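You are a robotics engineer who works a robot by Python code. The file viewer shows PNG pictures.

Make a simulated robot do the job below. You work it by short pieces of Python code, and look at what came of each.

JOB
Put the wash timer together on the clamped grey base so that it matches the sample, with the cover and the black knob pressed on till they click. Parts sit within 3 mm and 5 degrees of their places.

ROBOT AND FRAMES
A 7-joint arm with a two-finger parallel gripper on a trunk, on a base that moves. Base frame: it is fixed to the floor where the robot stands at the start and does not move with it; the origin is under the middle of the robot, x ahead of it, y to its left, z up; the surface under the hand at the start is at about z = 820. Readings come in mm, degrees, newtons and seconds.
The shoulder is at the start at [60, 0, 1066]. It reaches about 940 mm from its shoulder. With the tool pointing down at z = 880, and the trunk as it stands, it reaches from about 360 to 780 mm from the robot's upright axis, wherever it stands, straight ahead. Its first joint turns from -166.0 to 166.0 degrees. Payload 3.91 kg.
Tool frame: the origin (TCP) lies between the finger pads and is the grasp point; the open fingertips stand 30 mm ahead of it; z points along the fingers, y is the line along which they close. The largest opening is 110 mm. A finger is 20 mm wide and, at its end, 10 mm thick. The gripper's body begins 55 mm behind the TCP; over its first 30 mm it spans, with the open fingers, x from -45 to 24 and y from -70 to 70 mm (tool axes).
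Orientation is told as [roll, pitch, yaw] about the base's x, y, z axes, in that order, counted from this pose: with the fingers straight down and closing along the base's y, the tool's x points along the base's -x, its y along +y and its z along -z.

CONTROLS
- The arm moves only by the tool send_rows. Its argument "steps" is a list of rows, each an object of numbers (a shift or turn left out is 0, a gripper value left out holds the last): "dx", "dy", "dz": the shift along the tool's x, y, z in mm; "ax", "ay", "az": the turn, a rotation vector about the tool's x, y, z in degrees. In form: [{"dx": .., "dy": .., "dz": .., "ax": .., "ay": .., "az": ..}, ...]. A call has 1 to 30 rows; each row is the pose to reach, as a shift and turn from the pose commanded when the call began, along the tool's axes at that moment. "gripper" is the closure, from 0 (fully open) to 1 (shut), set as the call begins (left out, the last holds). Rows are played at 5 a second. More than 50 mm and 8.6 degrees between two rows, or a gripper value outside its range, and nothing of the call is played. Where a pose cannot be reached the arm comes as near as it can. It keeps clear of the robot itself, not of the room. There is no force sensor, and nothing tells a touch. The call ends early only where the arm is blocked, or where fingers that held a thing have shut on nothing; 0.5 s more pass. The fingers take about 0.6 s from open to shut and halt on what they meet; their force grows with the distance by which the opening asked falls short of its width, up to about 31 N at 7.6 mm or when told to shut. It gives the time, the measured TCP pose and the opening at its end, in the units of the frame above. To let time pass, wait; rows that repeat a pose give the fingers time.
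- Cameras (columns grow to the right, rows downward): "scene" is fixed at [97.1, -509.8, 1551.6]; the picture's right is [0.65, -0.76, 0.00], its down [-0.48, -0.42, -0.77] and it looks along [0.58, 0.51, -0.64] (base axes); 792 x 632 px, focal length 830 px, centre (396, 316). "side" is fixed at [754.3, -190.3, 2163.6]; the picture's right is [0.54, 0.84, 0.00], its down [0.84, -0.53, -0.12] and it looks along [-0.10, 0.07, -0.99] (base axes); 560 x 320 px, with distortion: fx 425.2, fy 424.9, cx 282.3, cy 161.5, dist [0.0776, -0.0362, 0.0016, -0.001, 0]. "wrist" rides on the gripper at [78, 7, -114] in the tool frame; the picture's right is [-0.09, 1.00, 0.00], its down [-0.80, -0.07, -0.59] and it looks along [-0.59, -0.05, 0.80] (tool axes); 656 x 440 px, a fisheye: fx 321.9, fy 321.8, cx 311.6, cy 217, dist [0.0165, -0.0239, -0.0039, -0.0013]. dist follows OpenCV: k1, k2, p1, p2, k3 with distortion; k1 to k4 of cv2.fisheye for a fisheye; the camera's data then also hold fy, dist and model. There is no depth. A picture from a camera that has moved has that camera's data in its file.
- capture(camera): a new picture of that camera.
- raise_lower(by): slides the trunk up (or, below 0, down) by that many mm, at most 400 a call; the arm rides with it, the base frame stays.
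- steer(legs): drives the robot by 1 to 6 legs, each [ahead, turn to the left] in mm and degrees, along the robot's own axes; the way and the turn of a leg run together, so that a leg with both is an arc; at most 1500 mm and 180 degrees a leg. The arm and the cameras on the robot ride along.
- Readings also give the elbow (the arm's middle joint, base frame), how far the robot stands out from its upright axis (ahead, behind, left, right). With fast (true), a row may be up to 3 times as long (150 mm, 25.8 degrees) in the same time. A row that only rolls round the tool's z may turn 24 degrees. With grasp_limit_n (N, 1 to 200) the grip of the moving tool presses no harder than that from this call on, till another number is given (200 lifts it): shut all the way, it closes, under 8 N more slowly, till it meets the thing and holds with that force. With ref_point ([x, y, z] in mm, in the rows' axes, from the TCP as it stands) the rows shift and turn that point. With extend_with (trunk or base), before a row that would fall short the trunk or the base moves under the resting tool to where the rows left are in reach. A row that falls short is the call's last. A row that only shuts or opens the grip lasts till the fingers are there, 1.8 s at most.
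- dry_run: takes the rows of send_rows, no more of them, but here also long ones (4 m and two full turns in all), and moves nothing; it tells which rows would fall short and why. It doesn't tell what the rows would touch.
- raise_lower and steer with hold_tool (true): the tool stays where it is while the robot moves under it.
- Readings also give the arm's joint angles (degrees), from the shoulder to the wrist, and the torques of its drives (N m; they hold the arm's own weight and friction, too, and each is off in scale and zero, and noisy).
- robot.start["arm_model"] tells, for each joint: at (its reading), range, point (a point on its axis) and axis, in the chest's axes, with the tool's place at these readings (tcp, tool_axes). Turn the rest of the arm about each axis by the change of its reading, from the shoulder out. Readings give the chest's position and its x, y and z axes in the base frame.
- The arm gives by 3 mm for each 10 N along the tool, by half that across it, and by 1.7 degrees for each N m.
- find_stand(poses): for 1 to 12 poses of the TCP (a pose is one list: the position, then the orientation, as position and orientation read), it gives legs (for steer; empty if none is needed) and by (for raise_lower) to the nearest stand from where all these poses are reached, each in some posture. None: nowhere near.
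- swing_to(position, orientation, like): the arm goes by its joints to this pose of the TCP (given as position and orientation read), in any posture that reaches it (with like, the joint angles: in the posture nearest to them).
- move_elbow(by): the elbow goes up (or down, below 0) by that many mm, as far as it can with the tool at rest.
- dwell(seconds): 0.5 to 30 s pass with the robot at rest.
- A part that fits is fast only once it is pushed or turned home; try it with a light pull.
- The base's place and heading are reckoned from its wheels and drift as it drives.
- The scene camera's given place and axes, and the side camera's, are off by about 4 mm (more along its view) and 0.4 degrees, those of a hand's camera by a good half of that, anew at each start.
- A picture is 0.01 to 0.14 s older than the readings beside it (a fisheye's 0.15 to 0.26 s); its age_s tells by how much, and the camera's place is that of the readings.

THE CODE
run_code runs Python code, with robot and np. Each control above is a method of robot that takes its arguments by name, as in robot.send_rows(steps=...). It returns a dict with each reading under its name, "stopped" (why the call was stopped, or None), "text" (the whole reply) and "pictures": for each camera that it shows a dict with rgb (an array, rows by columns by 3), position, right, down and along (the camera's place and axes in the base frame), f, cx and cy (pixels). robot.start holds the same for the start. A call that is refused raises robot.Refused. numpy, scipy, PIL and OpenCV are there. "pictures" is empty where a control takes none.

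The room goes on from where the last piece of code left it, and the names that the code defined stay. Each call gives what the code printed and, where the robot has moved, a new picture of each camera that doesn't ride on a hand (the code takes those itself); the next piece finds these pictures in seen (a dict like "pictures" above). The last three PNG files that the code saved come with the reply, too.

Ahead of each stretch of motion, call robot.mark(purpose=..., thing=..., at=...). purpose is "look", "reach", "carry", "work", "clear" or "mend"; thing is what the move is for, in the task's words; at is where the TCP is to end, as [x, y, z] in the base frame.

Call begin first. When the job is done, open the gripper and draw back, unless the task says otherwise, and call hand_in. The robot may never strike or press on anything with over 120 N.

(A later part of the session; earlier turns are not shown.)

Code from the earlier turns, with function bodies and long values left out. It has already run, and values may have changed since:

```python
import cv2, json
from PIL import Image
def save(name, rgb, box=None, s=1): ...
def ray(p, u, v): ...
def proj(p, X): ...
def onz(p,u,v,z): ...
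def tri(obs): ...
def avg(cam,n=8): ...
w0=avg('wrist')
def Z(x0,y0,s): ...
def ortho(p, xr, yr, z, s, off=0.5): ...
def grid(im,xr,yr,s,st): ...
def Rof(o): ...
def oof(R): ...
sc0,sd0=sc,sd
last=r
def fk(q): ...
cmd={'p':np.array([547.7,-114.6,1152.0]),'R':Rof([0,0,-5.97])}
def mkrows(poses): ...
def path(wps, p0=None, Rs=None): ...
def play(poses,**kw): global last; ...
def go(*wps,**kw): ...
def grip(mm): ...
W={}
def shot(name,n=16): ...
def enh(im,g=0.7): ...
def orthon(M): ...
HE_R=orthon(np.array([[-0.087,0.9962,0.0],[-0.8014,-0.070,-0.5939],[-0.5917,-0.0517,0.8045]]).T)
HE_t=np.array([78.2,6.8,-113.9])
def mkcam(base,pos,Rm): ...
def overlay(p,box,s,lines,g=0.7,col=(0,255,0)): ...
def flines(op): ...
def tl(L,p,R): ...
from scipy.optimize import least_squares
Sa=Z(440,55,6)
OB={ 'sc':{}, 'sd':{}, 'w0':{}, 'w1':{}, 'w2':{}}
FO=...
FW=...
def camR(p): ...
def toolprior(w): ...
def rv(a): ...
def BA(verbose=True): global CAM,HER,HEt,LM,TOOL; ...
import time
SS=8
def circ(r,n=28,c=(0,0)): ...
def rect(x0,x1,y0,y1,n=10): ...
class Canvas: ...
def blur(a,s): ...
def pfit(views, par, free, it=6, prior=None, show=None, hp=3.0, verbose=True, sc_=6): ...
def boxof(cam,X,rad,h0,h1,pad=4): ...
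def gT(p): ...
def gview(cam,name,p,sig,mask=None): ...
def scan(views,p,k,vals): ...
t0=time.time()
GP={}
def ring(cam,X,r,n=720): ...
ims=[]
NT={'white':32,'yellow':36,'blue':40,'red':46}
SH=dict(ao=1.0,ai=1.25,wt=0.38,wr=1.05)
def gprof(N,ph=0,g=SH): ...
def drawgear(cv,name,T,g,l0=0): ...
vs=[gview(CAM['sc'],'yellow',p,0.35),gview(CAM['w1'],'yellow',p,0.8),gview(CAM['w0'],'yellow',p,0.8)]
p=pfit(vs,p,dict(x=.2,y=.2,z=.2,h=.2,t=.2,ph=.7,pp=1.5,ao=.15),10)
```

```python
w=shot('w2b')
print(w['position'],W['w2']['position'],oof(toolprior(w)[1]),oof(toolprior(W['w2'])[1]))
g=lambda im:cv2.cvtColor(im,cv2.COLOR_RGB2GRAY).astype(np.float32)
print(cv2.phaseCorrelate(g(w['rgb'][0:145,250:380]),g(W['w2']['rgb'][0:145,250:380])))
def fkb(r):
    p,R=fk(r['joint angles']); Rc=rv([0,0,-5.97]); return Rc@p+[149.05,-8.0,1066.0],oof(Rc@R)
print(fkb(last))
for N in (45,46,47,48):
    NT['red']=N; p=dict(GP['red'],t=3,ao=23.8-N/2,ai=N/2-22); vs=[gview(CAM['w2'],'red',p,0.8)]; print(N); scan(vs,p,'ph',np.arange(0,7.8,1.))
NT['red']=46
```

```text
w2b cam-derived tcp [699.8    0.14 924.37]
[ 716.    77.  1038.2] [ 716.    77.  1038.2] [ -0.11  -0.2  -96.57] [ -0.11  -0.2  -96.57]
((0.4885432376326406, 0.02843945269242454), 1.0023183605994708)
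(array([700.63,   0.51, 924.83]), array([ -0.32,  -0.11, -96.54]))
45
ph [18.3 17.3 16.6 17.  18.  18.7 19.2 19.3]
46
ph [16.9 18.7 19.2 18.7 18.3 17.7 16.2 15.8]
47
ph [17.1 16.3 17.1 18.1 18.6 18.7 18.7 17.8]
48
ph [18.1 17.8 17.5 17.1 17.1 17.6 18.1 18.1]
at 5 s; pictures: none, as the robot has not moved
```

```python
def shot(name,n=16):
    time.sleep(0.8)
    w=avg('wrist',n); w['rp']=np.array(last['position']); w['ro']=np.array(last['orientation']); w['cp']=cmd['p'].copy(); w['cR']=cmd['R'].copy(); w['open']=last['opening']
    w['sc']=avg('scene',3); w['fk']=fkb(last); W[name]=w
    R=camR(w)@HE_R.T
    print(name,'cam-derived tcp',w['position']-R@HE_t,oof(R),'fk',*w['fk'])
    return w
# base frame: x across (like world x), y along (like world y)
c=np.mean([LM[k] for k in('bNL','bFL','bFR','bNR')],0); yaw=-7.03
BP=dict(bx=c[0],by=c[1],bz=c[2],byaw=yaw,hw=31.9,hl=76,pt=2,dw=26.5,dl=64,dh=5.8,ch=1.5,cw=9.2,c0=70.1,c1=92.2,cz=4.4,pr=1.9,ph_=15,pc=1.0,dx0=0,dy0=0)
for i in range(1,5):
    q=rv([0,0,-yaw])@((LM['pin%d'%i]+LM['pb%d'%i])/2-c); BP['u%d'%i],BP['v%d'%i]=q[:2]
def bT(p): return (np.array([p['bx'],p['by'],p['bz']]),rv([0,0,p['byaw']]))
def pinpos(i,p=None,z=None):
    p=p or BP; T=bT(p); return T[0]+T[1]@[p['u%d'%i],p['v%d'%i],p['dh']+(p['ph_'] if z is None else z)]
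def drawbase(cv,p,pins=(1,2,3,4)):
    T=bT(p)
    cv.prism(rect(-p['hw'],p['hw'],-p['hl'],p['hl'],16),-p['pt'],0,T,[1,2,3,4],5)
    r0=rect(-p['dw'],p['dw'],-p['dl'],p['dl'],16)+[p['dx0'],p['dy0']]; r1=rect(-p['dw']+p['ch'],p['dw']-p['ch'],-p['dl']+p['ch'],p['dl']-p['ch'],16)+[p['dx0'],p['dy0']]
    cv.prism(rect(-p['cw'],p['cw'],p['c0'],p['c1'],3),0,p['cz'],T,[15,16,17,18],19)
    cv.prism(rect(-p['cw'],p['cw'],-p['c1'],-p['c0'],3),0,p['cz'],T,[20,21,22,23],24)
    cv.prism(r0,0,p['dh']-p.get('chz',p['ch']),T,[6,7,8,9],None)
    cv.prism(r0,p['dh']-p.get('chz',p['ch']),p['dh'],T,[10,11,12,13],14,xy1=r1)
    for i in pins:
        cc=(p['u%d'%i],p['v%d'%i]); zt=p['dh']+p['ph_']
        cv.prism(circ(p['pr'],16,cc),p['dh'],zt-p['pc'],T,24+3*i,None)
        cv.prism(circ(p['pr'],16,cc),zt-p['pc'],zt,T,25+3*i,26+3*i,xy1=circ(p['pr']-p.get('pcr',0.9),16,cc))
def hullmask(cam,Pl,dil=3):
    m=np.zeros(cam['rgb'].shape[:2],np.uint8)
    for P in Pl: cv2.fillConvexPoly(m,cv2.convexHull(np.round(proj(cam,P)-0.5).astype(np.int32)),1)
    return cv2.dilate(m,cv2.getStructuringElement(cv2.MORPH_ELLIPSE,(2*dil+1,)*2))>0 if dil else m>0
def boxpts(x,y,z): return np.array([(a,b,c) for a in x for b in y for c in z],float)
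def fingerboxes(op):
    return [b for s in(-1,1) for b in (boxpts((-10,10),(s*(op/2+.5),s*(op/2+11.5)),(30,8)),boxpts((-10,10),(s*(op/2+.5),s*(op/2+17.5)),(9,-15,-50)))]
def handmask(op,dil=3):
    c=mkcam(w0,HEt,HER); m=hullmask(c,fingerboxes(op),dil)
    vv,uu=np.mgrid[:440,:656]; m|=vv>np.interp(uu,[0,100,120,250,380,505,530,656],[300,300,253,248,239,229,280,300]); return m
def cylpts(X,r,z0,z1): c=circ(r,24); return np.r_[np.c_[c,np.full(24,z0)],np.c_[c,np.full(24,z1)]]+X
def bview(cam,sig,occ=None,tag=None,ss=6):
    T=bT(BP); P=np.r_[np.c_[rect(-34,34,-78,78),np.zeros(40)],boxpts((-11,11),(-94,94),(0,5))]@T[1].T+T[0]
    m=hullmask(cam,[P]+[cylpts(pinpos(i),2,-15,0) for i in range(1,5)],4)
    m&=~hullmask(cam,[cylpts(T[0]+T[1]@[0,s*84,4.4],5,0,4) for s in(-1,1)],1)
    if occ is not None: m&=~occ
    ys,xs=np.nonzero(m); box=(xs.min(),ys.min(),xs.max()+1,ys.max()+1)
    def draw(p):
        c=cam
        if tag: c=mkcam(cam,cam['position']+[p.get(tag+k,0) for k in('_x','_y','_z')],rv([p.get(tag+k,0) for k in('_a','_b','_c')])@camR(cam))
        cv=Canvas(c,box,ss); drawbase(cv,p); return cv
    return dict(rgb=cam['rgb'],box=box,sig=sig,draw=draw,mask=lambda cv:m[box[1]:box[3],box[0]:box[2]],keys=lambda k:(k[-2:-1]!='_') or (tag is not None and k[:-2]==tag))
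BP['chz']=2.;BP['pcr']=.9
vs=[bview(CAM['w2'],.8,handmask(42)),bview(CAM['sc'],.35),bview(CAM['w1'],.8)]
fr={k:.2 for k in BP if k not in('dx0','dy0')}; fr['byaw']=.15
t0=time.time()
BP=pfit(vs,BP,fr,8,show='a.png',prior=dict(pt=.3,ch=.3,chz=.3,pc=.2,pcr=.2)); BP.pop('rms')
print(time.time()-t0,[pinpos(i) for i in range(1,5)],[np.linalg.norm(pinpos(i)-pinpos(i+1)) for i in range(1,4)])
```

```text
rms [4.34, 8.19, 4.22] bx=567.42(0.01,0.01) by=-12.26(0.02,0.00) bz=820.58(0.04,0.01) byaw=-7.32(0.01,-0.00) hw=31.84(0.02,0.00) hl=76.28(0.03,0.02) pt=2.27(0.05,-0.00) dw=26.45(0.04,-0.01) dl=63.59(0.04,0.01) dh=4.77(0.07,0.02) ch=2.31(0.03,0.03) cw=8.91(0.02,-0.00) c0=70.10(0.02,-0.02) c1=91.91(0.03,-0.01) cz=3.88(0.05,0.02) pr=1.74(0.04,-0.00) ph_=15.15(0.13,-0.03) pc=1.06(0.13,0.02) u1=-5.90(0.09,0.01) v1=43.07(0.08,0.01) u2=4.81(0.08,-0.01) v2=20.52(0.08,0.02) u3=-3.77(0.10,0.01) v3=-5.13(0.09,0.01) u4=-0.24(0.08,-0.00) v4=-35.07(0.08,-0.00) chz=2.87(0.06,0.03) pcr=0.80(0.06,-0.00)
7.0196733474731445 [array([567.06,  31.21, 840.5 ]), array([574.81,   7.48, 840.5 ]), array([563.02, -16.87, 840.5 ]), array([562.71, -47.02, 840.5 ])] [np.float64(24.962394755755795), np.float64(27.048168856221363), np.float64(30.149061098446502)]
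at 5 s; pictures: a.png
```

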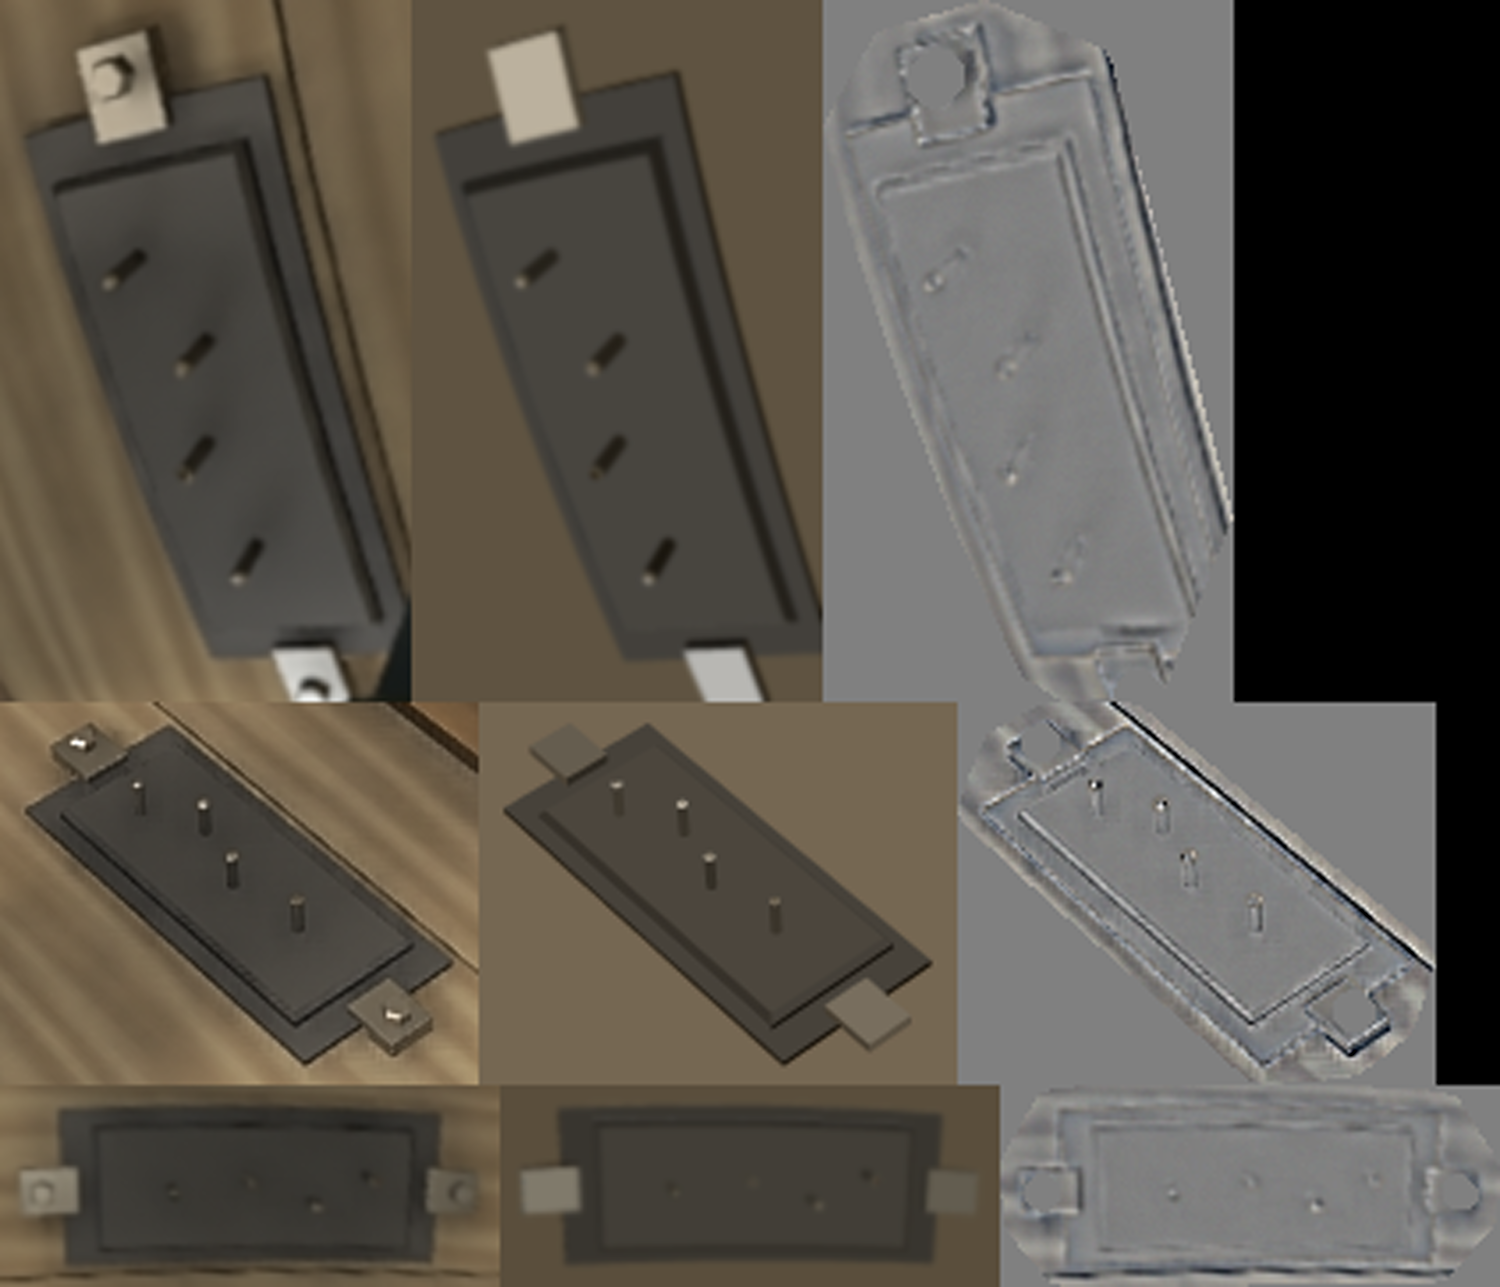

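```python
for n in GP: GP[n].pop('rms',None)
r=go(([701.1,0.9,878],None,16),([701.1,0.9,865],None,6.5))
w=shot('w3')
def nomcam(w):
    p,R=toolprior(w); p=(2*p+w['fk'][0]+FKO)/3
    return mkcam(w,p+R@HEt,R@HER),p,R
FKO=np.zeros(3)
cam,p_,R_=nomcam(w); print(p_,oof(R_))
p=dict(GP['white'],t=2.5)
p=pfit([gview(cam,'white',p,.8,~handmask(42))],p,dict(x=.2,y=.2,z=.2,h=.2,t=.2,rh=.2,ph=.7,pp=1.5,ao=.15,ai=.15,wt=.1,wr=.1),10,show='b.png',prior=dict(z=.3))
print('gear in tool',R_.T@(gT(p)[0]-p_))
save('a.png',enh(w['rgb']),(0,0,656,270),2.2)
Image.fromarray(overlay(dict(CAM['sc'],rgb=w['sc']['rgb']),(355,295,465,390),10,tl(flines(42),p_,R_),0.7)).save('c.png')
```

```text
t 6.4 cmd [701.1   0.9 865. ] [  0.    0.  -96.6] read [700.3, 0.2, 865.7] [-0.2, -0.1, -96.5] open 42.4 stopped None 
  tq [0.47, -19.08, -0.4, -4.24, 0.13, -0.1, -0.04] q [-11.3, 38.6, -4.6, 107.6, 4.9, 34.2, 94.1]
w3 cam-derived tcp [700.03  -1.11 865.41] [ -0.11  -0.21 -96.57] fk [700.43   0.49 865.44] [ -0.19  -0.14 -96.44]
[700.26  -0.14 865.51] [ -0.11  -0.21 -96.57]
rms [9.83] x=700.23(0.08,-0.01) y=-0.33(0.18,-0.07) z=833.09(0.27,0.06) h=5.83(0.36,-0.42) t=3.24(0.48,-0.01) rh=2.87(0.15,0.08) ph=7.43(0.35,0.09) pp=12.36(1.38,0.89) ao=0.48(0.09,-0.01) ai=0.82(0.11,-0.07) wt=0.50(0.09,0.13) wr=-0.22(0.20,-0.03)
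gear in tool [-0.07  0.06 32.43]
at 6 s; pictures: scene, side, b.png, a.png, c.png
```

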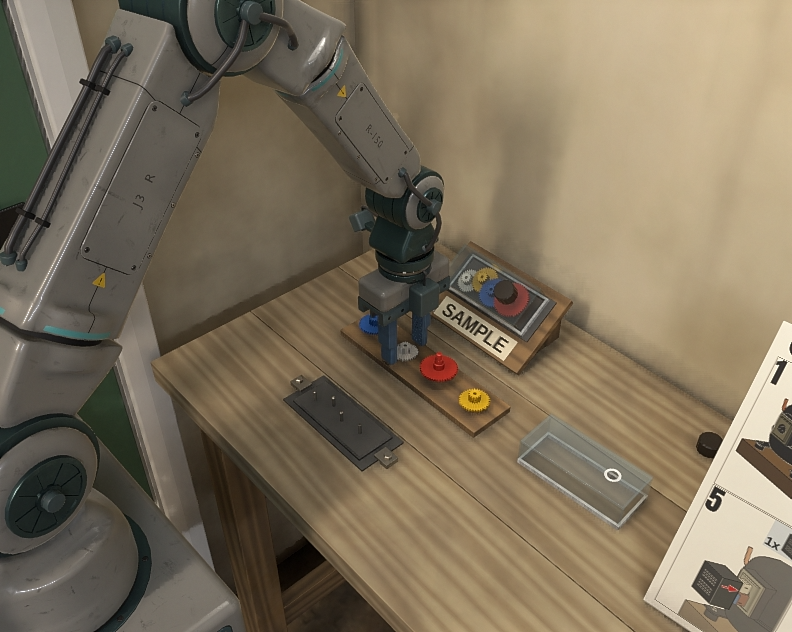

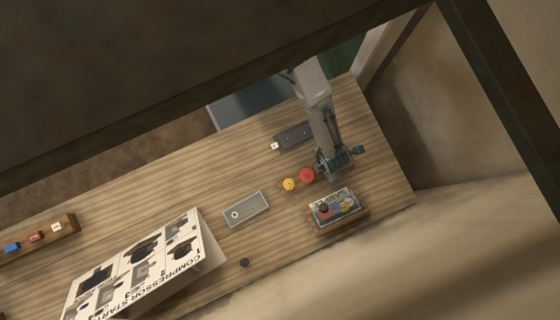

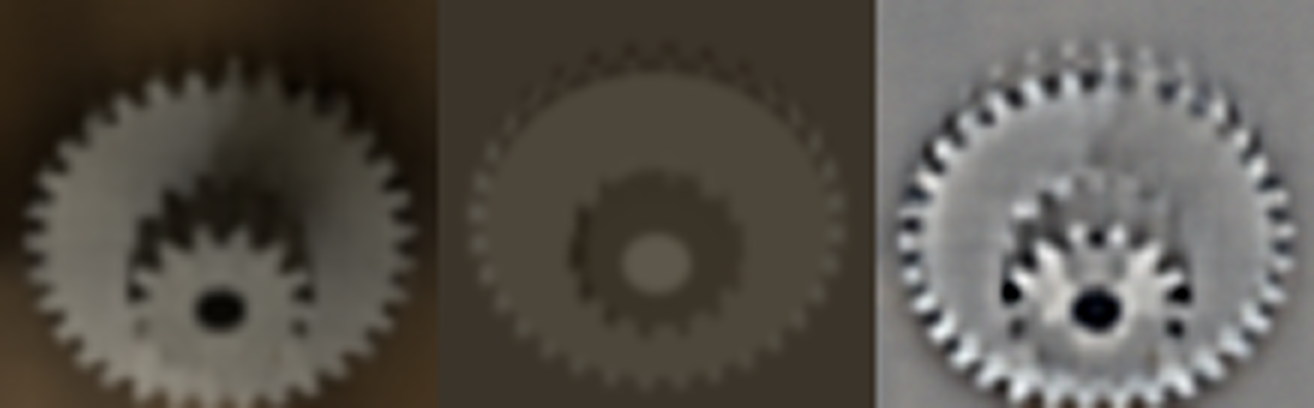

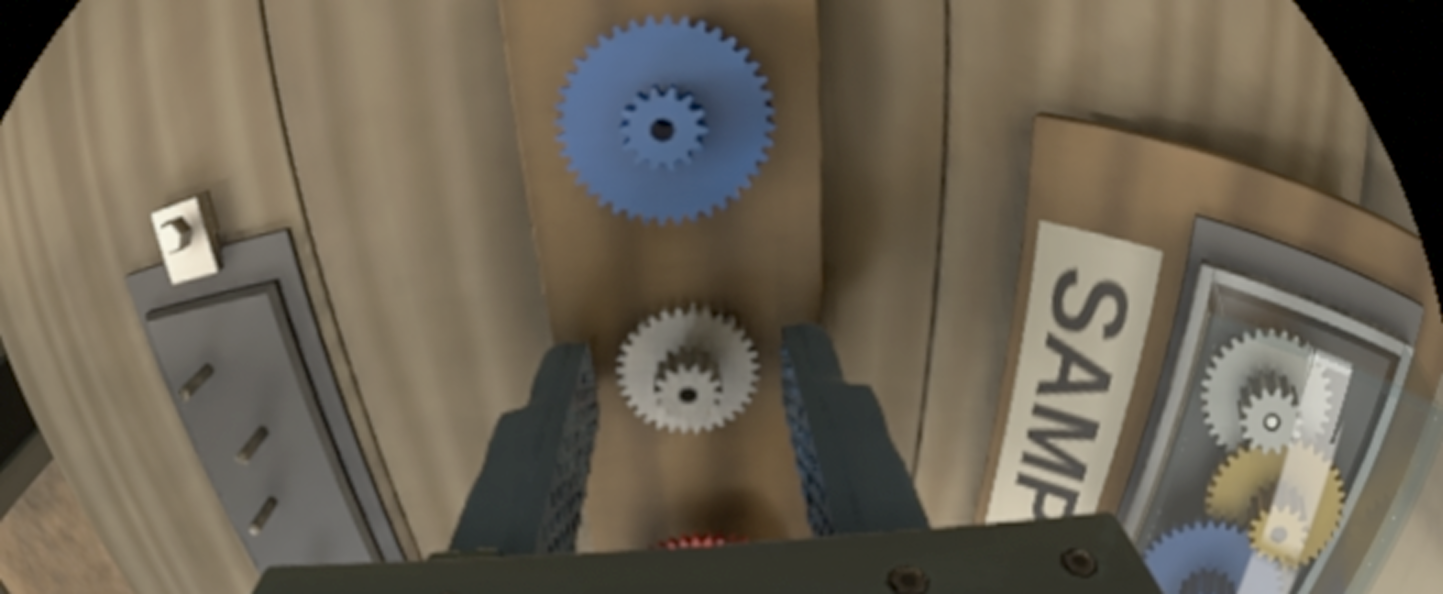

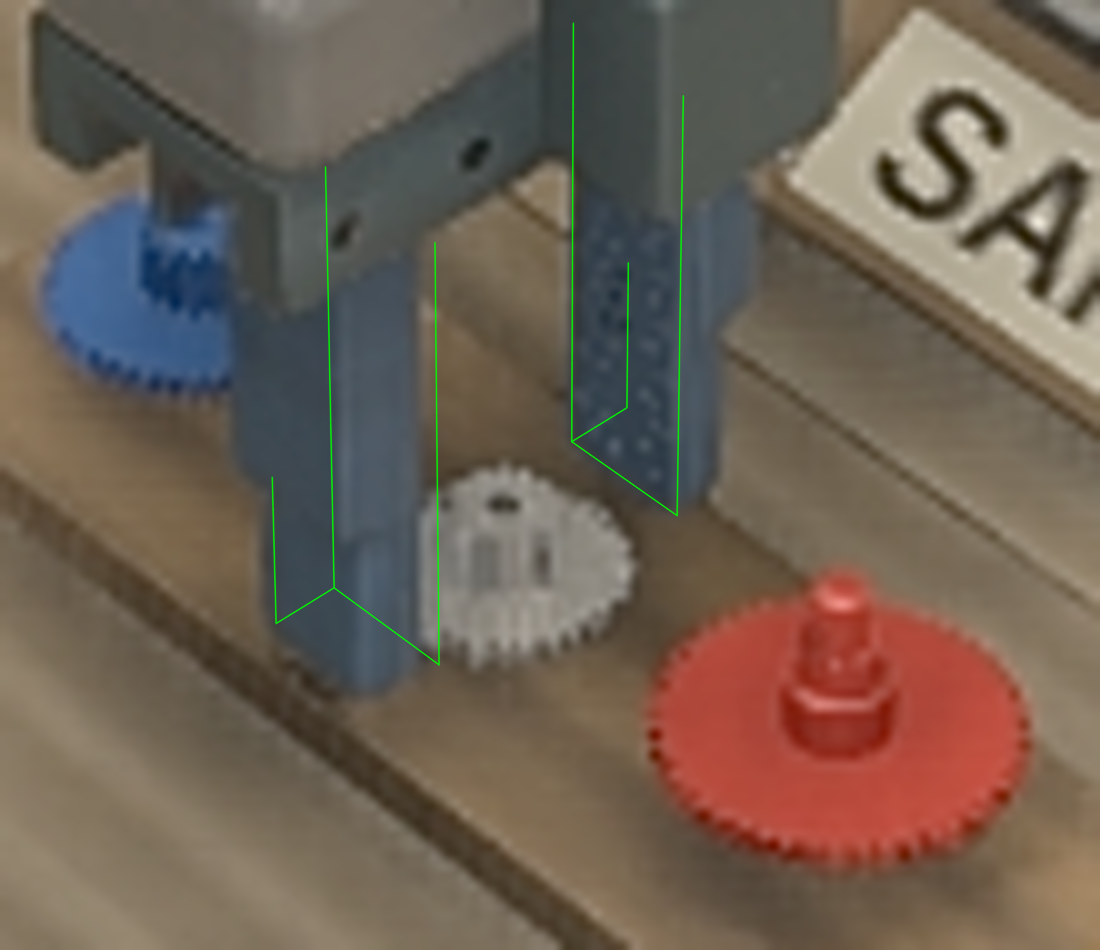

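```python
w=W['w3']
save('a.png',enh(w['rgb']),(50,75,200,260),6)
save('b.png',enh(w['rgb']),(440,85,656,265),6)
def soft(v,e):
    v=dict(v); v['rgb']=blur(v['rgb'].astype(np.float32),e); v['sig']=float(np.hypot(v['sig'],e)); return v
def gridxy(views,p,kx,ky,rng,st):
    best=None
    for a in np.arange(-rng,rng+1e-6,st):
        for b in np.arange(-rng,rng+1e-6,st):
            q={**p,kx:p[kx]+a,ky:p[ky]+b}; e=np.sum(np.square(pfit(views,q,{},0)['rms']))
            if best is None or e<best[0]: best=(e,q)
    return best[1]
def gfit(cam,name,p,mask=None,show=None,free=None,prior=None,rng=3,phase=False,sig=.8):
    p=dict(p); p.pop('rms',None)
    if rng: p=gridxy([soft(gview(cam,name,p,sig,mask),1.5)],p,'x','y',rng,.75)
    p=pfit([soft(gview(cam,name,p,sig,mask),1.2)],p,dict(x=.2,y=.2),4,verbose=False)
    vs=[gview(cam,name,p,sig,mask)]
    if phase:
        pa=p['ph']+p.get('pp',0); P=360/NT[name]
        es=[(pfit(vs,{**p,'ph':p['ph']+a,'pp':pa-p['ph']-a},{},0)['rms'][0],a) for a in np.linspace(-P/2,P/2,9)]; a=min(es)[1]; p['ph']+=a; p['pp']=pa-p['ph']
        if name!='red':
            es=[(pfit(vs,{**p,'pp':p['pp']+a},{},0)['rms'][0],a) for a in np.linspace(-12.8,12.8,9)]; p['pp']+=min(es)[1]
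    fr=dict(x=.2,y=.2,ph=.6,**({} if name=='red' else dict(pp=1.5))); fr.update(free or {})
    p=pfit(vs,p,fr,8,show=show,prior=prior); p.pop('rms'); return p
hm=~handmask(42)
pw=gfit(cam,'white',dict(GP['white'],t=2.5),hm,'c.png',dict(h=.2,t=.2,ao=.15,ai=.15,wt=.1,wr=.1,rh=.2))
pb=gfit(cam,'blue',dict(GP['blue'],t=2.5),hm,None,dict(h=.2,ao=.15,ai=.15,wt=.1,wr=.1,rh=.2))
print('gear in tool',R_.T@(gT(pw)[0]-p_))
```

```text
rms [3.72] x=699.96(0.01,0.00) y=-2.44(0.01,0.00) ph=7.49(0.04,0.00) pp=6.04(0.16,0.01) h=10.12(0.04,0.00) t=1.91(0.15,0.07) ao=1.00(0.02,-0.00) ai=0.78(0.03,0.00) wt=0.50(0.03,0.00) wr=1.00(0.04,0.01) rh=2.06(0.02,-0.00)
rms [2.52] x=707.68(0.01,0.00) y=58.40(0.01,0.00) ph=4.55(0.02,0.00) pp=9.40(0.08,-0.01) h=9.65(0.08,-0.01) ao=1.17(0.02,0.00) ai=0.68(0.02,0.00) wt=0.37(0.02,-0.00) wr=1.07(0.02,0.00) rh=2.16(0.01,-0.00)
gear in tool [-2.19  0.04 32.46]
at 6 s; pictures: a.png, b.png, c.png
```

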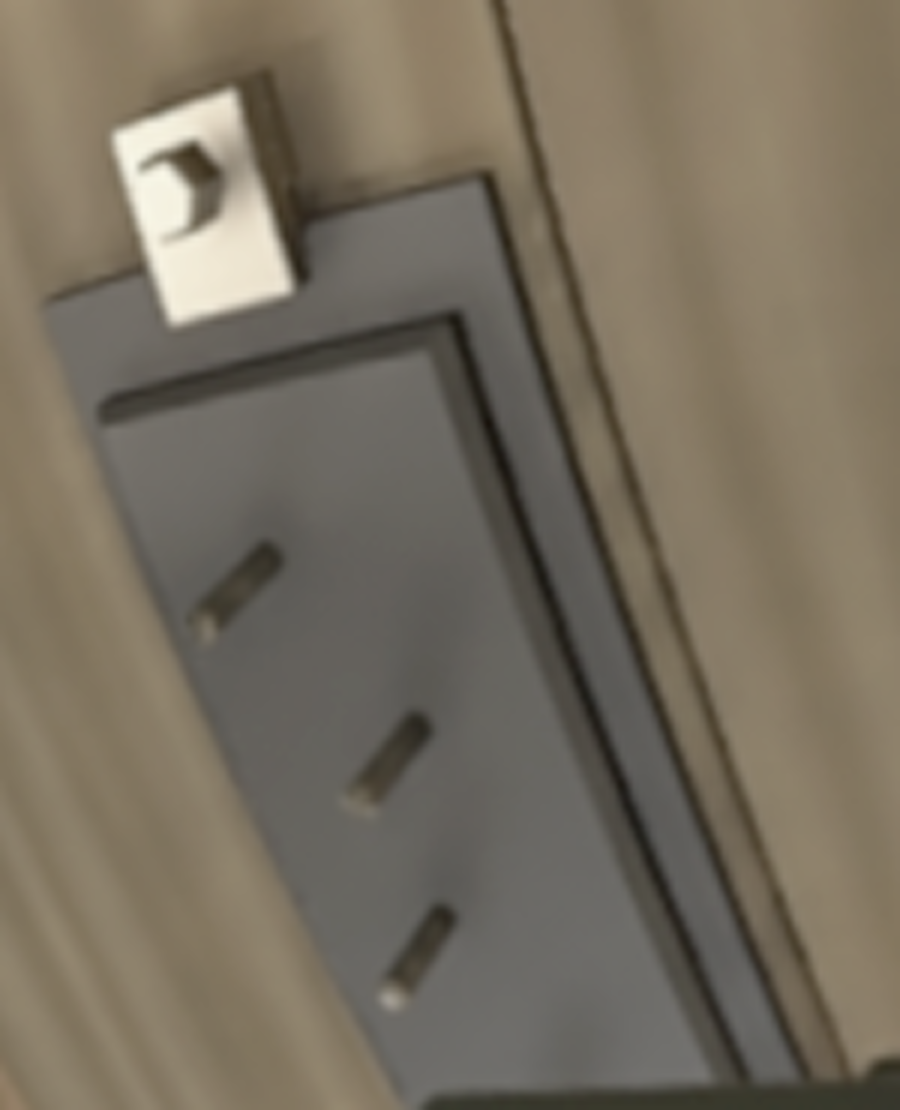

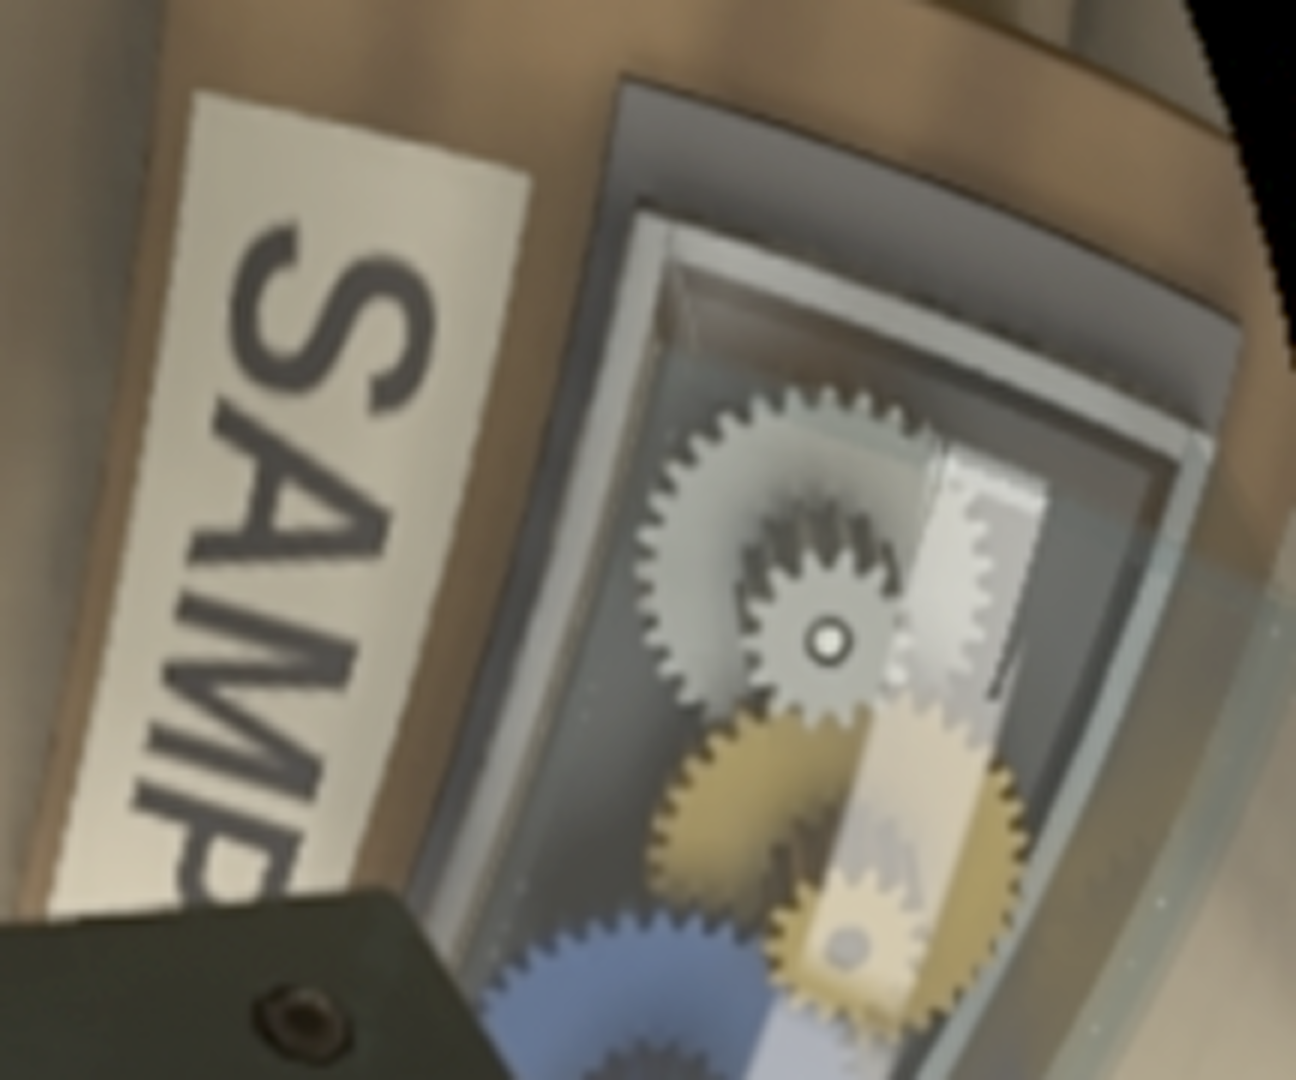

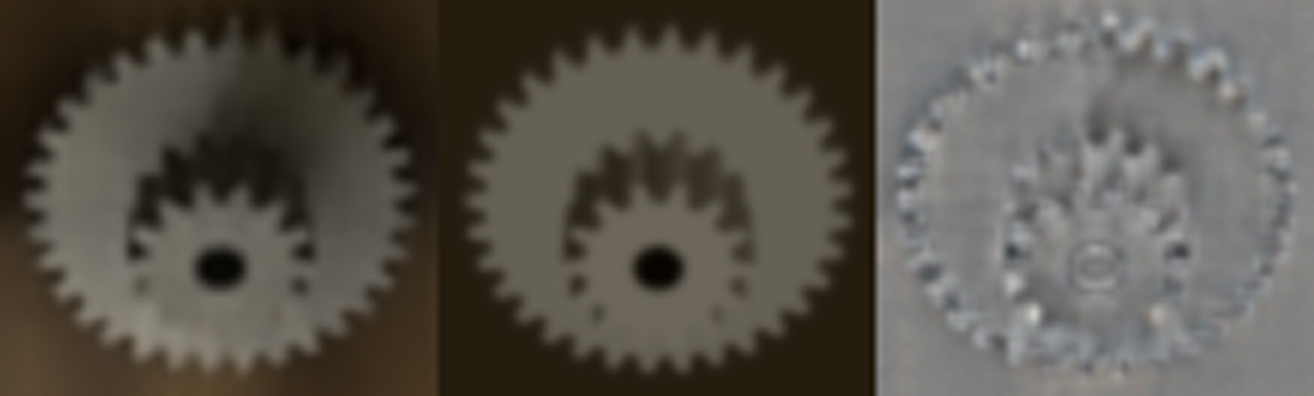

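```python
Bb=Z(50,75,6); Sb=Z(440,85,6); s3=Z(355,295,10)
hole=lambda cam,p:tuple(proj(cam,gT(p)[0]+[0,0,p['h']])[0])
OB['w3']=dict(bNL=Bb(42,303),bFL=Bb(484,177),cL1=Bb(111,132),cL2=Bb(235,86),cL3=Bb(296,291),cL4=Bb(172,327),pin1=Bb(204,626),pin2=Bb(359,802),pin3=Bb(393,996),pb1=Bb(270,553),pb2=Bb(418,724),pb3=Bb(444,915),
  white=hole(cam,pw),blue=hole(cam,pb),lab2=Sb(197,90),lab1=Sb(533,177),sW=Sb(829,641),sY=Sb(847,947),sp1=Sb(622,77),sp2=Sb(1243,326),sr1=Sb(638,209))
OB['w2'].update(white=hole(CAM['w2'],GP['white']),blue=hole(CAM['w2'],GP['blue']),sp1=Sa(283,72),sp2=Sa(838,224),sr1=Sa(291,165))
FO+=[('w3',1,21,s3(568,440)),('w3',-1,21,s3(672,512)),('w3',-1,-21,s3(420,675))]
def BA(verbose=True,sf=1e-5,sa=.08):
    global LM,CAM,TOOL,HEt,HER,XB
    wn=[n for n in OB if n in W]; names=sorted({k for n in OB for k in OB[n] if sum(k in OB[m] for m in OB)>1})
    raw={'sc':sc0,'sd':sd0,**{n:W[n] for n in wn}}
    X0=np.array([tri([(raw[n],*OB[n][k]) for n in OB if k in OB[n]])[0] for k in names])
    pr={n:toolprior(W[n]) for n in wn}; K=26
    for n in wn:
        if 'fk' in W[n]: pr[n]=((2*pr[n][0]+W[n]['fk'][0])/3,pr[n][1])
    def wi(c,x):
        c['f']*=1+x[20]; c['fy']*=1+x[20]; c['cx']+=x[21]*300; c['cy']+=x[22]*300; c['dist']=c['dist']+[x[23],0,0,0]; return c
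    def unpack(x):
        het=HE_t+x[0:3]; her=HE_R@rv(x[3:6])
        cams={'sc':mkcam(sc0,sc0['position']+camR(sc0)@x[6:9],camR(sc0)@rv(x[9:12])),'sd':mkcam(sd0,sd0['position']+camR(sd0)@x[12:15],camR(sd0)@rv(x[15:18]))}; tool={}
        cams['sc']['f']*=1+x[24]; cams['sd']['f']*=1+x[25]; cams['sd']['fy']*=1+x[25]
        for i,n in enumerate(wn):
            d=x[K+6*i:K+6+6*i]; p=pr[n][0]+d[:3]; R=rv(d[3:])@pr[n][1]; tool[n]=(p,R); cams[n]=wi(mkcam(W[n],p+R@het,R@her),x)
        return het,her,cams,tool,X0+x[K+6*len(wn):].reshape(-1,3)
    def res(x):
        het,her,cams,tool,X=unpack(x); r=[x[0:3]/2,x[3:6]/.25,x[6:9]/[4,4,10],x[9:12]/.4,x[12:15]/[4,4,10],x[15:18]/.4,x[18:20]/.7,x[20:26]/sf]
        for i,n in enumerate(wn): r.append(x[K+6*i:K+6+6*i]/(np.array([3,3,.5,sa,sa,.3]) if n=='w0' else np.array([.5,.5,.5,sa,sa,sa])))
        for n in OB:
            ks=[k for k in OB[n] if k in names]
            r.append(((proj(cams[n],X[[names.index(k) for k in ks]])-np.array([OB[n][k] for k in ks]))/0.3).ravel())
        fp=lambda a,y:np.array([a*(10+x[19]),y+np.sign(y)*x[18],30])
        for n,a,y,uv in FO: r.append((proj(cams['sc'],tool[n][0]+tool[n][1]@fp(a,y))[0]-uv)/0.6)
        c=wi(mkcam(w0,het,her),x)
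        for a,y,uv in FW: r.append((proj(c,fp(a,y))[0]-uv)/0.7)
        for grp in (['bNL','bFL','bFR','bNR'],['cL1','cL2','cL3','cL4','cR1','cR2','cR3','cR4'],['pb1','pb2','pb3','pb4']):
            z=X[[names.index(k) for k in grp],2]; r.append((z-z.mean())/0.1)
        return np.concatenate(r)
    xs=np.ones(K+6*len(wn)+X0.size); xs[20:26]=sf
    s=least_squares(res,np.zeros(xs.size),loss='soft_l1',f_scale=1.5,x_scale=xs); XB=s.x
    HEt,HER,CAM,TOOL,X=unpack(s.x); LM=dict(zip(names,X)); sg=np.sqrt(np.diag(np.linalg.inv(s.jac.T@s.jac)))
    print('cost',s.cost,'he',s.x[:6],sg[:6],'sc',s.x[6:12],'sd',s.x[12:18],'fing',s.x[18:20],'intr%',s.x[20:26]*100,sg[20:26]*100)
    for i,n in enumerate(wn): print(n,s.x[K+6*i:K+6+6*i],TOOL[n][0],oof(TOOL[n][1]))
    for j,k in enumerate(names):
        if verbose or k in('white','blue','pin1','pin4'): print(k,LM[k],{n:round(float(np.linalg.norm(proj(CAM[n],LM[k])[0]-OB[n][k])),1) for n in OB if k in OB[n]})
W['w2']['fk']=(np.array([700.63,0.51,924.83]),np.array([-0.32,-0.11,-96.54]))
BA(False); BA(True,sf=.01)
```

```text
cost 73.01242256688823 he [-0.68  0.15 -2.76 -0.11 -0.2  -0.07] [0.38 0.36 0.55 0.09 0.1  0.1 ] sc [ 4.4   1.53 -6.36 -0.22 -0.32  0.25] sd [-0.43  0.59  4.07  0.13  0.02  0.14] fing [ 1.21 -0.27] intr% [-0.  0. -0. -0.  0.  0.] [0. 0. 0. 0. 0. 0.]
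w0 [ 2.22  1.65 -0.69  0.02 -0.01 -0.05] [ 408.7   -63.48 1151.75] [ 0.   -0.   -0.14]
w1 [-0.02  0.18  0.5  -0.03 -0.   -0.13] [ 547.57 -114.03 1152.2 ] [-0.02 -0.01 -6.14]
w2 [-0.1  -1.14  2.57  0.02  0.05  0.24] [699.85  -0.8  927.44] [ -0.16  -0.18 -96.33]
w3 [ 0.04  0.62 -1.03  0.   -0.01 -0.02] [700.3    0.48 864.49] [ -0.1   -0.21 -96.58]
blue [707.95  59.11 854.89] {'sc': 0.1, 'sd': 0.2, 'w2': 0.1, 'w3': 0.0}
pin1 [567.1   29.51 841.27] {'sc': 0.2, 'sd': 0.2, 'w0': 0.4, 'w1': 0.3, 'w2': 0.3, 'w3': 0.2}
pin4 [563.39 -48.06 841.69] {'sc': 0.1, 'sd': 0.4, 'w0': 0.3, 'w1': 0.2, 'w2': 0.2}
white [700.32  -0.22 844.81] {'sc': 0.1, 'sd': 0.0, 'w0': 0.1, 'w1': 0.3, 'w2': 0.1, 'w3': 0.0}
cost 70.31094419129207 he [-1.05  0.25 -1.74  0.11 -0.16 -0.06] [0.5  0.39 0.69 0.21 0.23 0.11] sc [ 4.57  2.46 -9.89 -0.16 -0.33  0.27] sd [-0.51  0.67  1.22  0.14  0.01  0.2 ] fing [ 1.21 -0.28] intr% [-0.42  0.17 -0.56 -0.22  0.2   0.07] [0.33 0.43 0.44 0.29 0.67 0.64]
w0 [ 1.73  1.74 -0.68  0.02 -0.01 -0.05] [ 408.22  -63.39 1151.77] [ 0.01  0.   -0.14]
w1 [-0.01  0.18  0.4  -0.05  0.02 -0.12] [ 547.58 -114.03 1152.11] [-0.03  0.01 -6.13]
w2 [-0.08 -1.15  2.68  0.01  0.04  0.25] [699.87  -0.8  927.56] [ -0.15  -0.19 -96.33]
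w3 [ 0.04  0.64 -0.83  0.   -0.04 -0.02] [700.29   0.5  864.68] [ -0.08  -0.21 -96.58]
bFL [608.7   57.48 822.16] {'sc': 0.3, 'sd': 0.3, 'w0': 0.3, 'w1': 0.6, 'w2': 0.1, 'w3': 0.4}
bFR [589.84 -92.98 822.18] {'sc': 0.1, 'sd': 0.4, 'w0': 0.3, 'w1': 0.7}
bNL [545.5   65.59 822.18] {'sc': 0.2, 'sd': 0.2, 'w0': 0.2, 'w1': 0.2, 'w2': 0.3, 'w3': 0.2}
bNR [526.69 -84.6  822.17] {'sc': 0.2, 'sd': 0.5, 'w0': 0.5, 'w1': 0.6, 'w2': 0.4}
blue [707.98  59.06 855.18] {'sc': 0.0, 'sd': 0.2, 'w2': 0.1, 'w3': 0.1}
cL1 [570.    78.6  826.47] {'sc': 0.4, 'w2': 0.1, 'w3': 0.0}
cL2 [588.18  76.39 826.51] {'sc': 0.1, 'w2': 0.2, 'w3': 0.2}
cL3 [585.5   54.82 826.53] {'sc': 0.3, 'w1': 0.1, 'w2': 0.1, 'w3': 0.2}
cL4 [567.28  56.88 826.5 ] {'sc': 0.2, 'w1': 0.1, 'w2': 0.2, 'w3': 0.1}
cR1 [549.89 -81.75 826.5 ] {'sc': 0.1, 'w0': 0.5, 'w1': 0.2, 'w2': 0.1}
cR2 [568.04 -83.88 826.5 ] {'sc': 0.4, 'w0': 0.5, 'w1': 0.3, 'w2': 0.1}
cR3 [ 565.09 -105.85  826.51] {'sc': 0.2, 'w1': 0.2}
cR4 [ 546.96 -103.74  826.5 ] {'sc': 0.1, 'w1': 0.1}
covFL [ 711.65 -212.87  821.81] {'sc': 0.0, 'sd': 0.0}
covFR [ 702.21 -346.9   824.18] {'sc': 0.1, 'sd': 0.4}
covNL [ 652.4  -209.66  821.39] {'sc': 0.1, 'sd': 0.5}
covNR [ 643.24 -343.69  824.49] {'sc': 0.1, 'sd': 0.2}
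covhole [ 675.43 -312.88  857.31] {'sc': 0.0, 'sd': 0.0}
knob [ 812.99 -365.22  834.02] {'sc': 0.3, 'sd': 0.1, 'w1': 0.9}
lab1 [812.69  20.45 848.39] {'sc': 0.1, 'w1': 0.5, 'w2': 0.1, 'w3': 0.1}
lab2 [787.87  23.96 831.47] {'sc': 0.2, 'w1': 0.3, 'w2': 0.1, 'w3': 0.1}
lab3 [ 771.32 -105.92  831.1 ] {'sc': 0.1, 'w1': 0.8, 'w2': 0.3}
lab4 [ 796.26 -108.66  848.07] {'sc': 0.2, 'w1': 0.5, 'w2': 0.2}
pb1 [567.27  30.11 827.83] {'sc': 0.2, 'w2': 0.1, 'w3': 0.1}
pb2 [575.13   6.37 827.84] {'sc': 0.1, 'w2': 0.1, 'w3': 0.1}
pb3 [563.42 -17.97 827.85] {'sc': 0.0, 'w2': 0.2, 'w3': 0.2}
pb4 [563.17 -47.95 827.84] {'sc': 0.1, 'w2': 0.1}
pin1 [566.82  29.56 841.43] {'sc': 0.2, 'sd': 0.2, 'w0': 0.4, 'w1': 0.3, 'w2': 0.3, 'w3': 0.2}
pin2 [574.93   6.01 841.65] {'sc': 0.2, 'sd': 0.3, 'w0': 0.3, 'w1': 0.3, 'w2': 0.2, 'w3': 0.1}
pin3 [563.18 -18.43 841.94] {'sc': 0.1, 'sd': 0.3, 'w0': 0.3, 'w1': 0.3, 'w2': 0.2, 'w3': 0.2}
pin4 [563.09 -48.16 841.82] {'sc': 0.1, 'sd': 0.4, 'w0': 0.3, 'w1': 0.2, 'w2': 0.2}
redtop [692.31 -61.44 871.79] {'sc': 0.1, 'sd': 0.1, 'w1': 0.2}
sB [813.13 -50.19 894.63] {'sc': 0.1, 'w2': 0.1}
sW [823.01  -3.13 885.04] {'sc': 0.2, 'w2': 0.1, 'w3': 0.1}
sY [826.1  -26.02 895.62] {'sc': 0.0, 'w2': 0.1, 'w3': 0.0}
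sp1 [818.5   30.41 852.52] {'w2': 0.1, 'w3': 0.1}
sp2 [869.29  24.46 890.73] {'w2': 0.1, 'w3': 0.1}
sr1 [815.25  22.13 860.21] {'w2': 0.2, 'w3': 0.1}
white [700.32  -0.22 844.93] {'sc': 0.1, 'sd': 0.1, 'w0': 0.1, 'w1': 0.3, 'w2': 0.1, 'w3': 0.0}
yellow [ 684.68 -123.29  849.92] {'sc': 0.2, 'sd': 0.3, 'w0': 0.2, 'w1': 0.1}
at 6 s; pictures: none, as the robot has not moved
```

```python
w=shot('w3b')
def flow(a,b,pts):
    ga=cv2.cvtColor(enh(a),cv2.COLOR_RGB2GRAY);gb=cv2.cvtColor(enh(b),cv2.COLOR_RGB2GRAY); p=np.array(pts,np.float32)[:,None]
    q,st,er=cv2.calcOpticalFlowPyrLK(ga,gb,p,None,winSize=(25,25),maxLevel=2); return (q-p)[:,0]
ks=['white','blue','cL3','sW']
print(flow(W['w2']['rgb'],W['w2b']['rgb'],[OB['w2'][k] for k in ks]))
print(flow(W['w3']['rgb'],W['w3b']['rgb'],[OB['w3'][k] for k in ks]))
print([ (n,W[n]['age_s'],W[n]['sd']) for n in W])
q=robot.capture(camera='wrist'); print(q['taken'],q['text'])
```

```text
w3b cam-derived tcp [700.03  -1.11 865.41] [ -0.11  -0.21 -96.57] fk [700.43   0.49 865.44] [ -0.19  -0.14 -96.44]
[[ 0.   -0.01]
 [ 0.01 -0.01]
 [ 0.01  0.  ]
 [ 0.   -0.  ]]
[[ 0.01 -0.03]
 [ 0.02  0.01]
 [ 0.03  0.02]
 [-0.02 -0.01]]
[('w1', 0.228, np.float64(5.023318081048208)), ('w2', 0.237, np.float64(2.8722806570102257)), ('w0', 0.24, np.float64(5.041314964196626)), ('w2b', 0.237, np.float64(3.371735927902827)), ('w3', 0.221, np.float64(2.844559594340928)), ('w3b', 0.221, np.float64(3.3485834182800995))]
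 taken
at 6 s; pictures: none, as the robot has not moved
```

```python
import inspect
VEL={'w2':(np.array([-11,-6,60])/0.6,np.array([0,0,6.6])/0.6),'w3':(np.array([0,0,32.5]),np.zeros(3))}
def BA(verbose=True,sf=1e-5,sa=.08):
    global LM,CAM,TOOL,HEt,HER,XB
    wn=[n for n in OB if n in W]; names=sorted({k for n in OB for k in OB[n] if sum(k in OB[m] for m in OB)>1})
    raw={'sc':sc0,'sd':sd0,**{n:W[n] for n in wn}}
    X0=np.array([tri([(raw[n],*OB[n][k]) for n in OB if k in OB[n]])[0] for k in names])
    pr={n:toolprior(W[n]) for n in wn}; K=27
    for n in wn:
        if 'fk' in W[n]: pr[n]=((2*pr[n][0]+W[n]['fk'][0])/3,pr[n][1])
    def wi(c,x):
        c['f']*=1+x[20]; c['fy']*=1+x[20]; c['cx']+=x[21]*300; c['cy']+=x[22]*300; c['dist']=c['dist']+[x[23],0,0,0]; return c
    def unpack(x):
        het=HE_t+x[0:3]; her=HE_R@rv(x[3:6])
        cams={'sc':mkcam(sc0,sc0['position']+camR(sc0)@x[6:9],camR(sc0)@rv(x[9:12])),'sd':mkcam(sd0,sd0['position']+camR(sd0)@x[12:15],camR(sd0)@rv(x[15:18]))}; tool={}
        cams['sc']['f']*=1+x[24]; cams['sd']['f']*=1+x[25]; cams['sd']['fy']*=1+x[25]
        for i,n in enumerate(wn):
            d=x[K+6*i:K+6+6*i]; p=pr[n][0]+d[:3]; R=rv(d[3:])@pr[n][1]; tool[n]=(p,R)
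            if n in VEL: p=p+VEL[n][0]*x[26]/100; R=rv(VEL[n][1]*x[26]/100)@R
            cams[n]=wi(mkcam(W[n],p+R@het,R@her),x)
        return het,her,cams,tool,X0+x[K+6*len(wn):].reshape(-1,3)
    def res(x):
        het,her,cams,tool,X=unpack(x); r=[x[0:3]/2,x[3:6]/.25,x[6:9]/[4,4,10],x[9:12]/.4,x[12:15]/[4,4,10],x[15:18]/.4,x[18:20]/.7,x[20:26]/sf,x[26:27]/5]
        for i,n in enumerate(wn): r.append(x[K+6*i:K+6+6*i]/(np.array([3,3,.5,sa,sa,.3]) if n=='w0' else np.array([1.5,.8,.5,sa,sa,.2]) if n=='w1' else np.array([.5,.5,.5,sa,sa,sa])))
        for n in OB:
            ks=[k for k in OB[n] if k in names]
            r.append(((proj(cams[n],X[[names.index(k) for k in ks]])-np.array([OB[n][k] for k in ks]))/0.3).ravel())
        fp=lambda a,y:np.array([a*(10+x[19]),y+np.sign(y)*x[18],30])
        for n,a,y,uv in FO: r.append((proj(cams['sc'],tool[n][0]+tool[n][1]@fp(a,y))[0]-uv)/0.6)
        c=wi(mkcam(w0,het,her),x)
        for a,y,uv in FW: r.append((proj(c,fp(a,y))[0]-uv)/0.7)
        for grp in (['bNL','bFL','bFR','bNR'],['cL1','cL2','cL3','cL4','cR1','cR2','cR3','cR4'],['pb1','pb2','pb3','pb4']):
            z=X[[names.index(k) for k in grp],2]; r.append((z-z.mean())/0.1)
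        return np.concatenate(r)
    xs=np.ones(K+6*len(wn)+X0.size); xs[20:26]=sf
    s=least_squares(res,np.zeros(xs.size),loss='soft_l1',f_scale=1.5,x_scale=xs); XB=s.x
    HEt,HER,CAM,TOOL,X=unpack(s.x); LM=dict(zip(names,X)); sg=np.sqrt(np.diag(np.linalg.inv(s.jac.T@s.jac)))
    print('cost',s.cost,'he',s.x[:6],sg[:6],'sc',s.x[6:12],'sd',s.x[12:18],'fing',s.x[18:20],'intr%',s.x[20:26]*100,'lag',s.x[26])
    for i,n in enumerate(wn): print(n,s.x[K+6*i:K+6+6*i],TOOL[n][0],oof(TOOL[n][1]))
    for j,k in enumerate(names):
        if verbose or k in('white','blue','pin1','pin4'): print(k,LM[k],{n:round(float(np.linalg.norm(proj(CAM[n],LM[k])[0]-OB[n][k])),1) for n in OB if k in OB[n]})
BA(False,sf=.005); print(TOOL['w3'][1].T@(LM['white']-[0,0,10]-TOOL['w3'][0]))
BA(False); print(TOOL['w3'][1].T@(LM['white']-[0,0,10]-TOOL['w3'][0]))
```

```text
cost 58.27930749757425 he [-1.71  0.11 -0.6  -0.03 -0.18 -0.04] [0.53 0.37 0.7  0.17 0.2  0.11] sc [ 3.78  1.66 -7.09 -0.22 -0.29  0.26] sd [-0.61  0.57  3.14  0.15 -0.01  0.21] fing [ 0.95 -0.33] intr% [-0.49  0.13 -0.25 -0.11  0.04  0.08] lag 3.2594552467435687
w0 [ 1.75  1.56 -0.55  0.02 -0.02 -0.04] [ 408.23  -63.57 1151.9 ] [ 0.01 -0.01 -0.13]
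w1 [-0.47  0.13  0.6  -0.04  0.01 -0.15] [ 547.12 -114.08 1152.3 ] [-0.03 -0.01 -6.17]
w2 [ 0.19 -0.77  0.65  0.02  0.02 -0.02] [700.15  -0.43 925.52] [ -0.13  -0.18 -96.6 ]
w3 [-0.2   0.71 -0.66  0.   -0.01  0.05] [700.05   0.57 864.85] [ -0.1   -0.21 -96.51]
blue [707.47  58.58 855.27] {'sc': 0.1, 'sd': 0.2, 'w2': 0.2, 'w3': 0.1}
pin1 [566.59  29.08 841.7 ] {'sc': 0.2, 'sd': 0.3, 'w0': 0.4, 'w1': 0.3, 'w2': 0.3, 'w3': 0.2}
pin4 [562.88 -48.48 842.11] {'sc': 0.1, 'sd': 0.4, 'w0': 0.3, 'w1': 0.2, 'w2': 0.2}
white [699.88  -0.66 845.08] {'sc': 0.1, 'sd': 0.1, 'w0': 0.1, 'w1': 0.3, 'w2': 0.1, 'w3': 0.0}
[-1.13  0.01 29.77]
cost 60.69660610134471 he [-1.18 -0.01 -1.49 -0.14 -0.19 -0.04] [0.41 0.36 0.57 0.09 0.1  0.11] sc [ 3.44  1.13 -4.66 -0.26 -0.27  0.21] sd [-0.5   0.47  6.57  0.13  0.01  0.13] fing [ 0.93 -0.32] intr% [-0.  0. -0. -0.  0.  0.] lag 3.2210575399762242
w0 [ 2.02  1.34 -0.57  0.02 -0.02 -0.01] [ 408.5   -63.79 1151.87] [ 0.   -0.01 -0.1 ]
w1 [-0.65  0.13  0.7  -0.03 -0.01 -0.13] [ 546.94 -114.09 1152.41] [-0.01 -0.02 -6.15]
w2 [ 0.18 -0.73  0.65  0.04  0.03 -0.03] [700.14  -0.38 925.52] [ -0.14  -0.17 -96.6 ]
w3 [-0.18  0.66 -0.75  0.    0.    0.05] [700.07   0.52 864.77] [ -0.12  -0.21 -96.52]
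blue [707.47  58.63 855.09] {'sc': 0.2, 'sd': 0.2, 'w2': 0.1, 'w3': 0.1}
pin1 [566.92  28.96 841.64] {'sc': 0.2, 'sd': 0.3, 'w0': 0.4, 'w1': 0.4, 'w2': 0.4, 'w3': 0.2}
pin4 [563.26 -48.42 842.07] {'sc': 0.1, 'sd': 0.4, 'w0': 0.3, 'w1': 0.2, 'w2': 0.2}
white [699.89  -0.65 845.07] {'sc': 0.1, 'sd': 0.0, 'w0': 0.1, 'w1': 0.3, 'w2': 0.1, 'w3': 0.0}
[-1.07  0.02 29.7 ]
at 6 s; pictures: none, as the robot has not moved
```

```python
r=go(([701.0,0.0,867.0],None,5))
r=play([(cmd['p'],cmd['R'])],gripper=1.0,grasp_limit_n=15)
w=shot('w4')
save('a.png',enh(w['rgb']),(220,0,410,260),4.5)
save('b.png',w['sc']['rgb'],(355,295,465,390),10)
```

```text
t 7.1 cmd [701.   0. 867.] [  0.    0.  -96.6] read [699.9, -0.5, 867.8] [-0.2, -0.1, -96.5] open 42.4 stopped None 
  tq [0.23, -19.2, -0.52, -4.3, 0.08, -0.05, -0.04] q [-11.1, 38.4, -4.6, 107.6, 4.9, 34.4, 94.0]
t 9.0 cmd [701.   0. 867.] [  0.    0.  -96.6] read [700.2, -0.3, 867.4] [0.0, 0.1, -96.6] open 12.2 stopped None 
  tq [0.03, -19.25, -0.59, -4.19, 0.03, -0.01, -0.01] q [-10.9, 38.4, -4.4, 107.8, 5.1, 34.0, 93.8]
w4 cam-derived tcp [699.18  -1.32 867.14] [ -0.05   0.05 -96.51] fk [700.23  -0.82 866.3 ] [ -0.03   0.12 -96.56]
at 9 s; pictures: scene, side, a.png, b.png
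```

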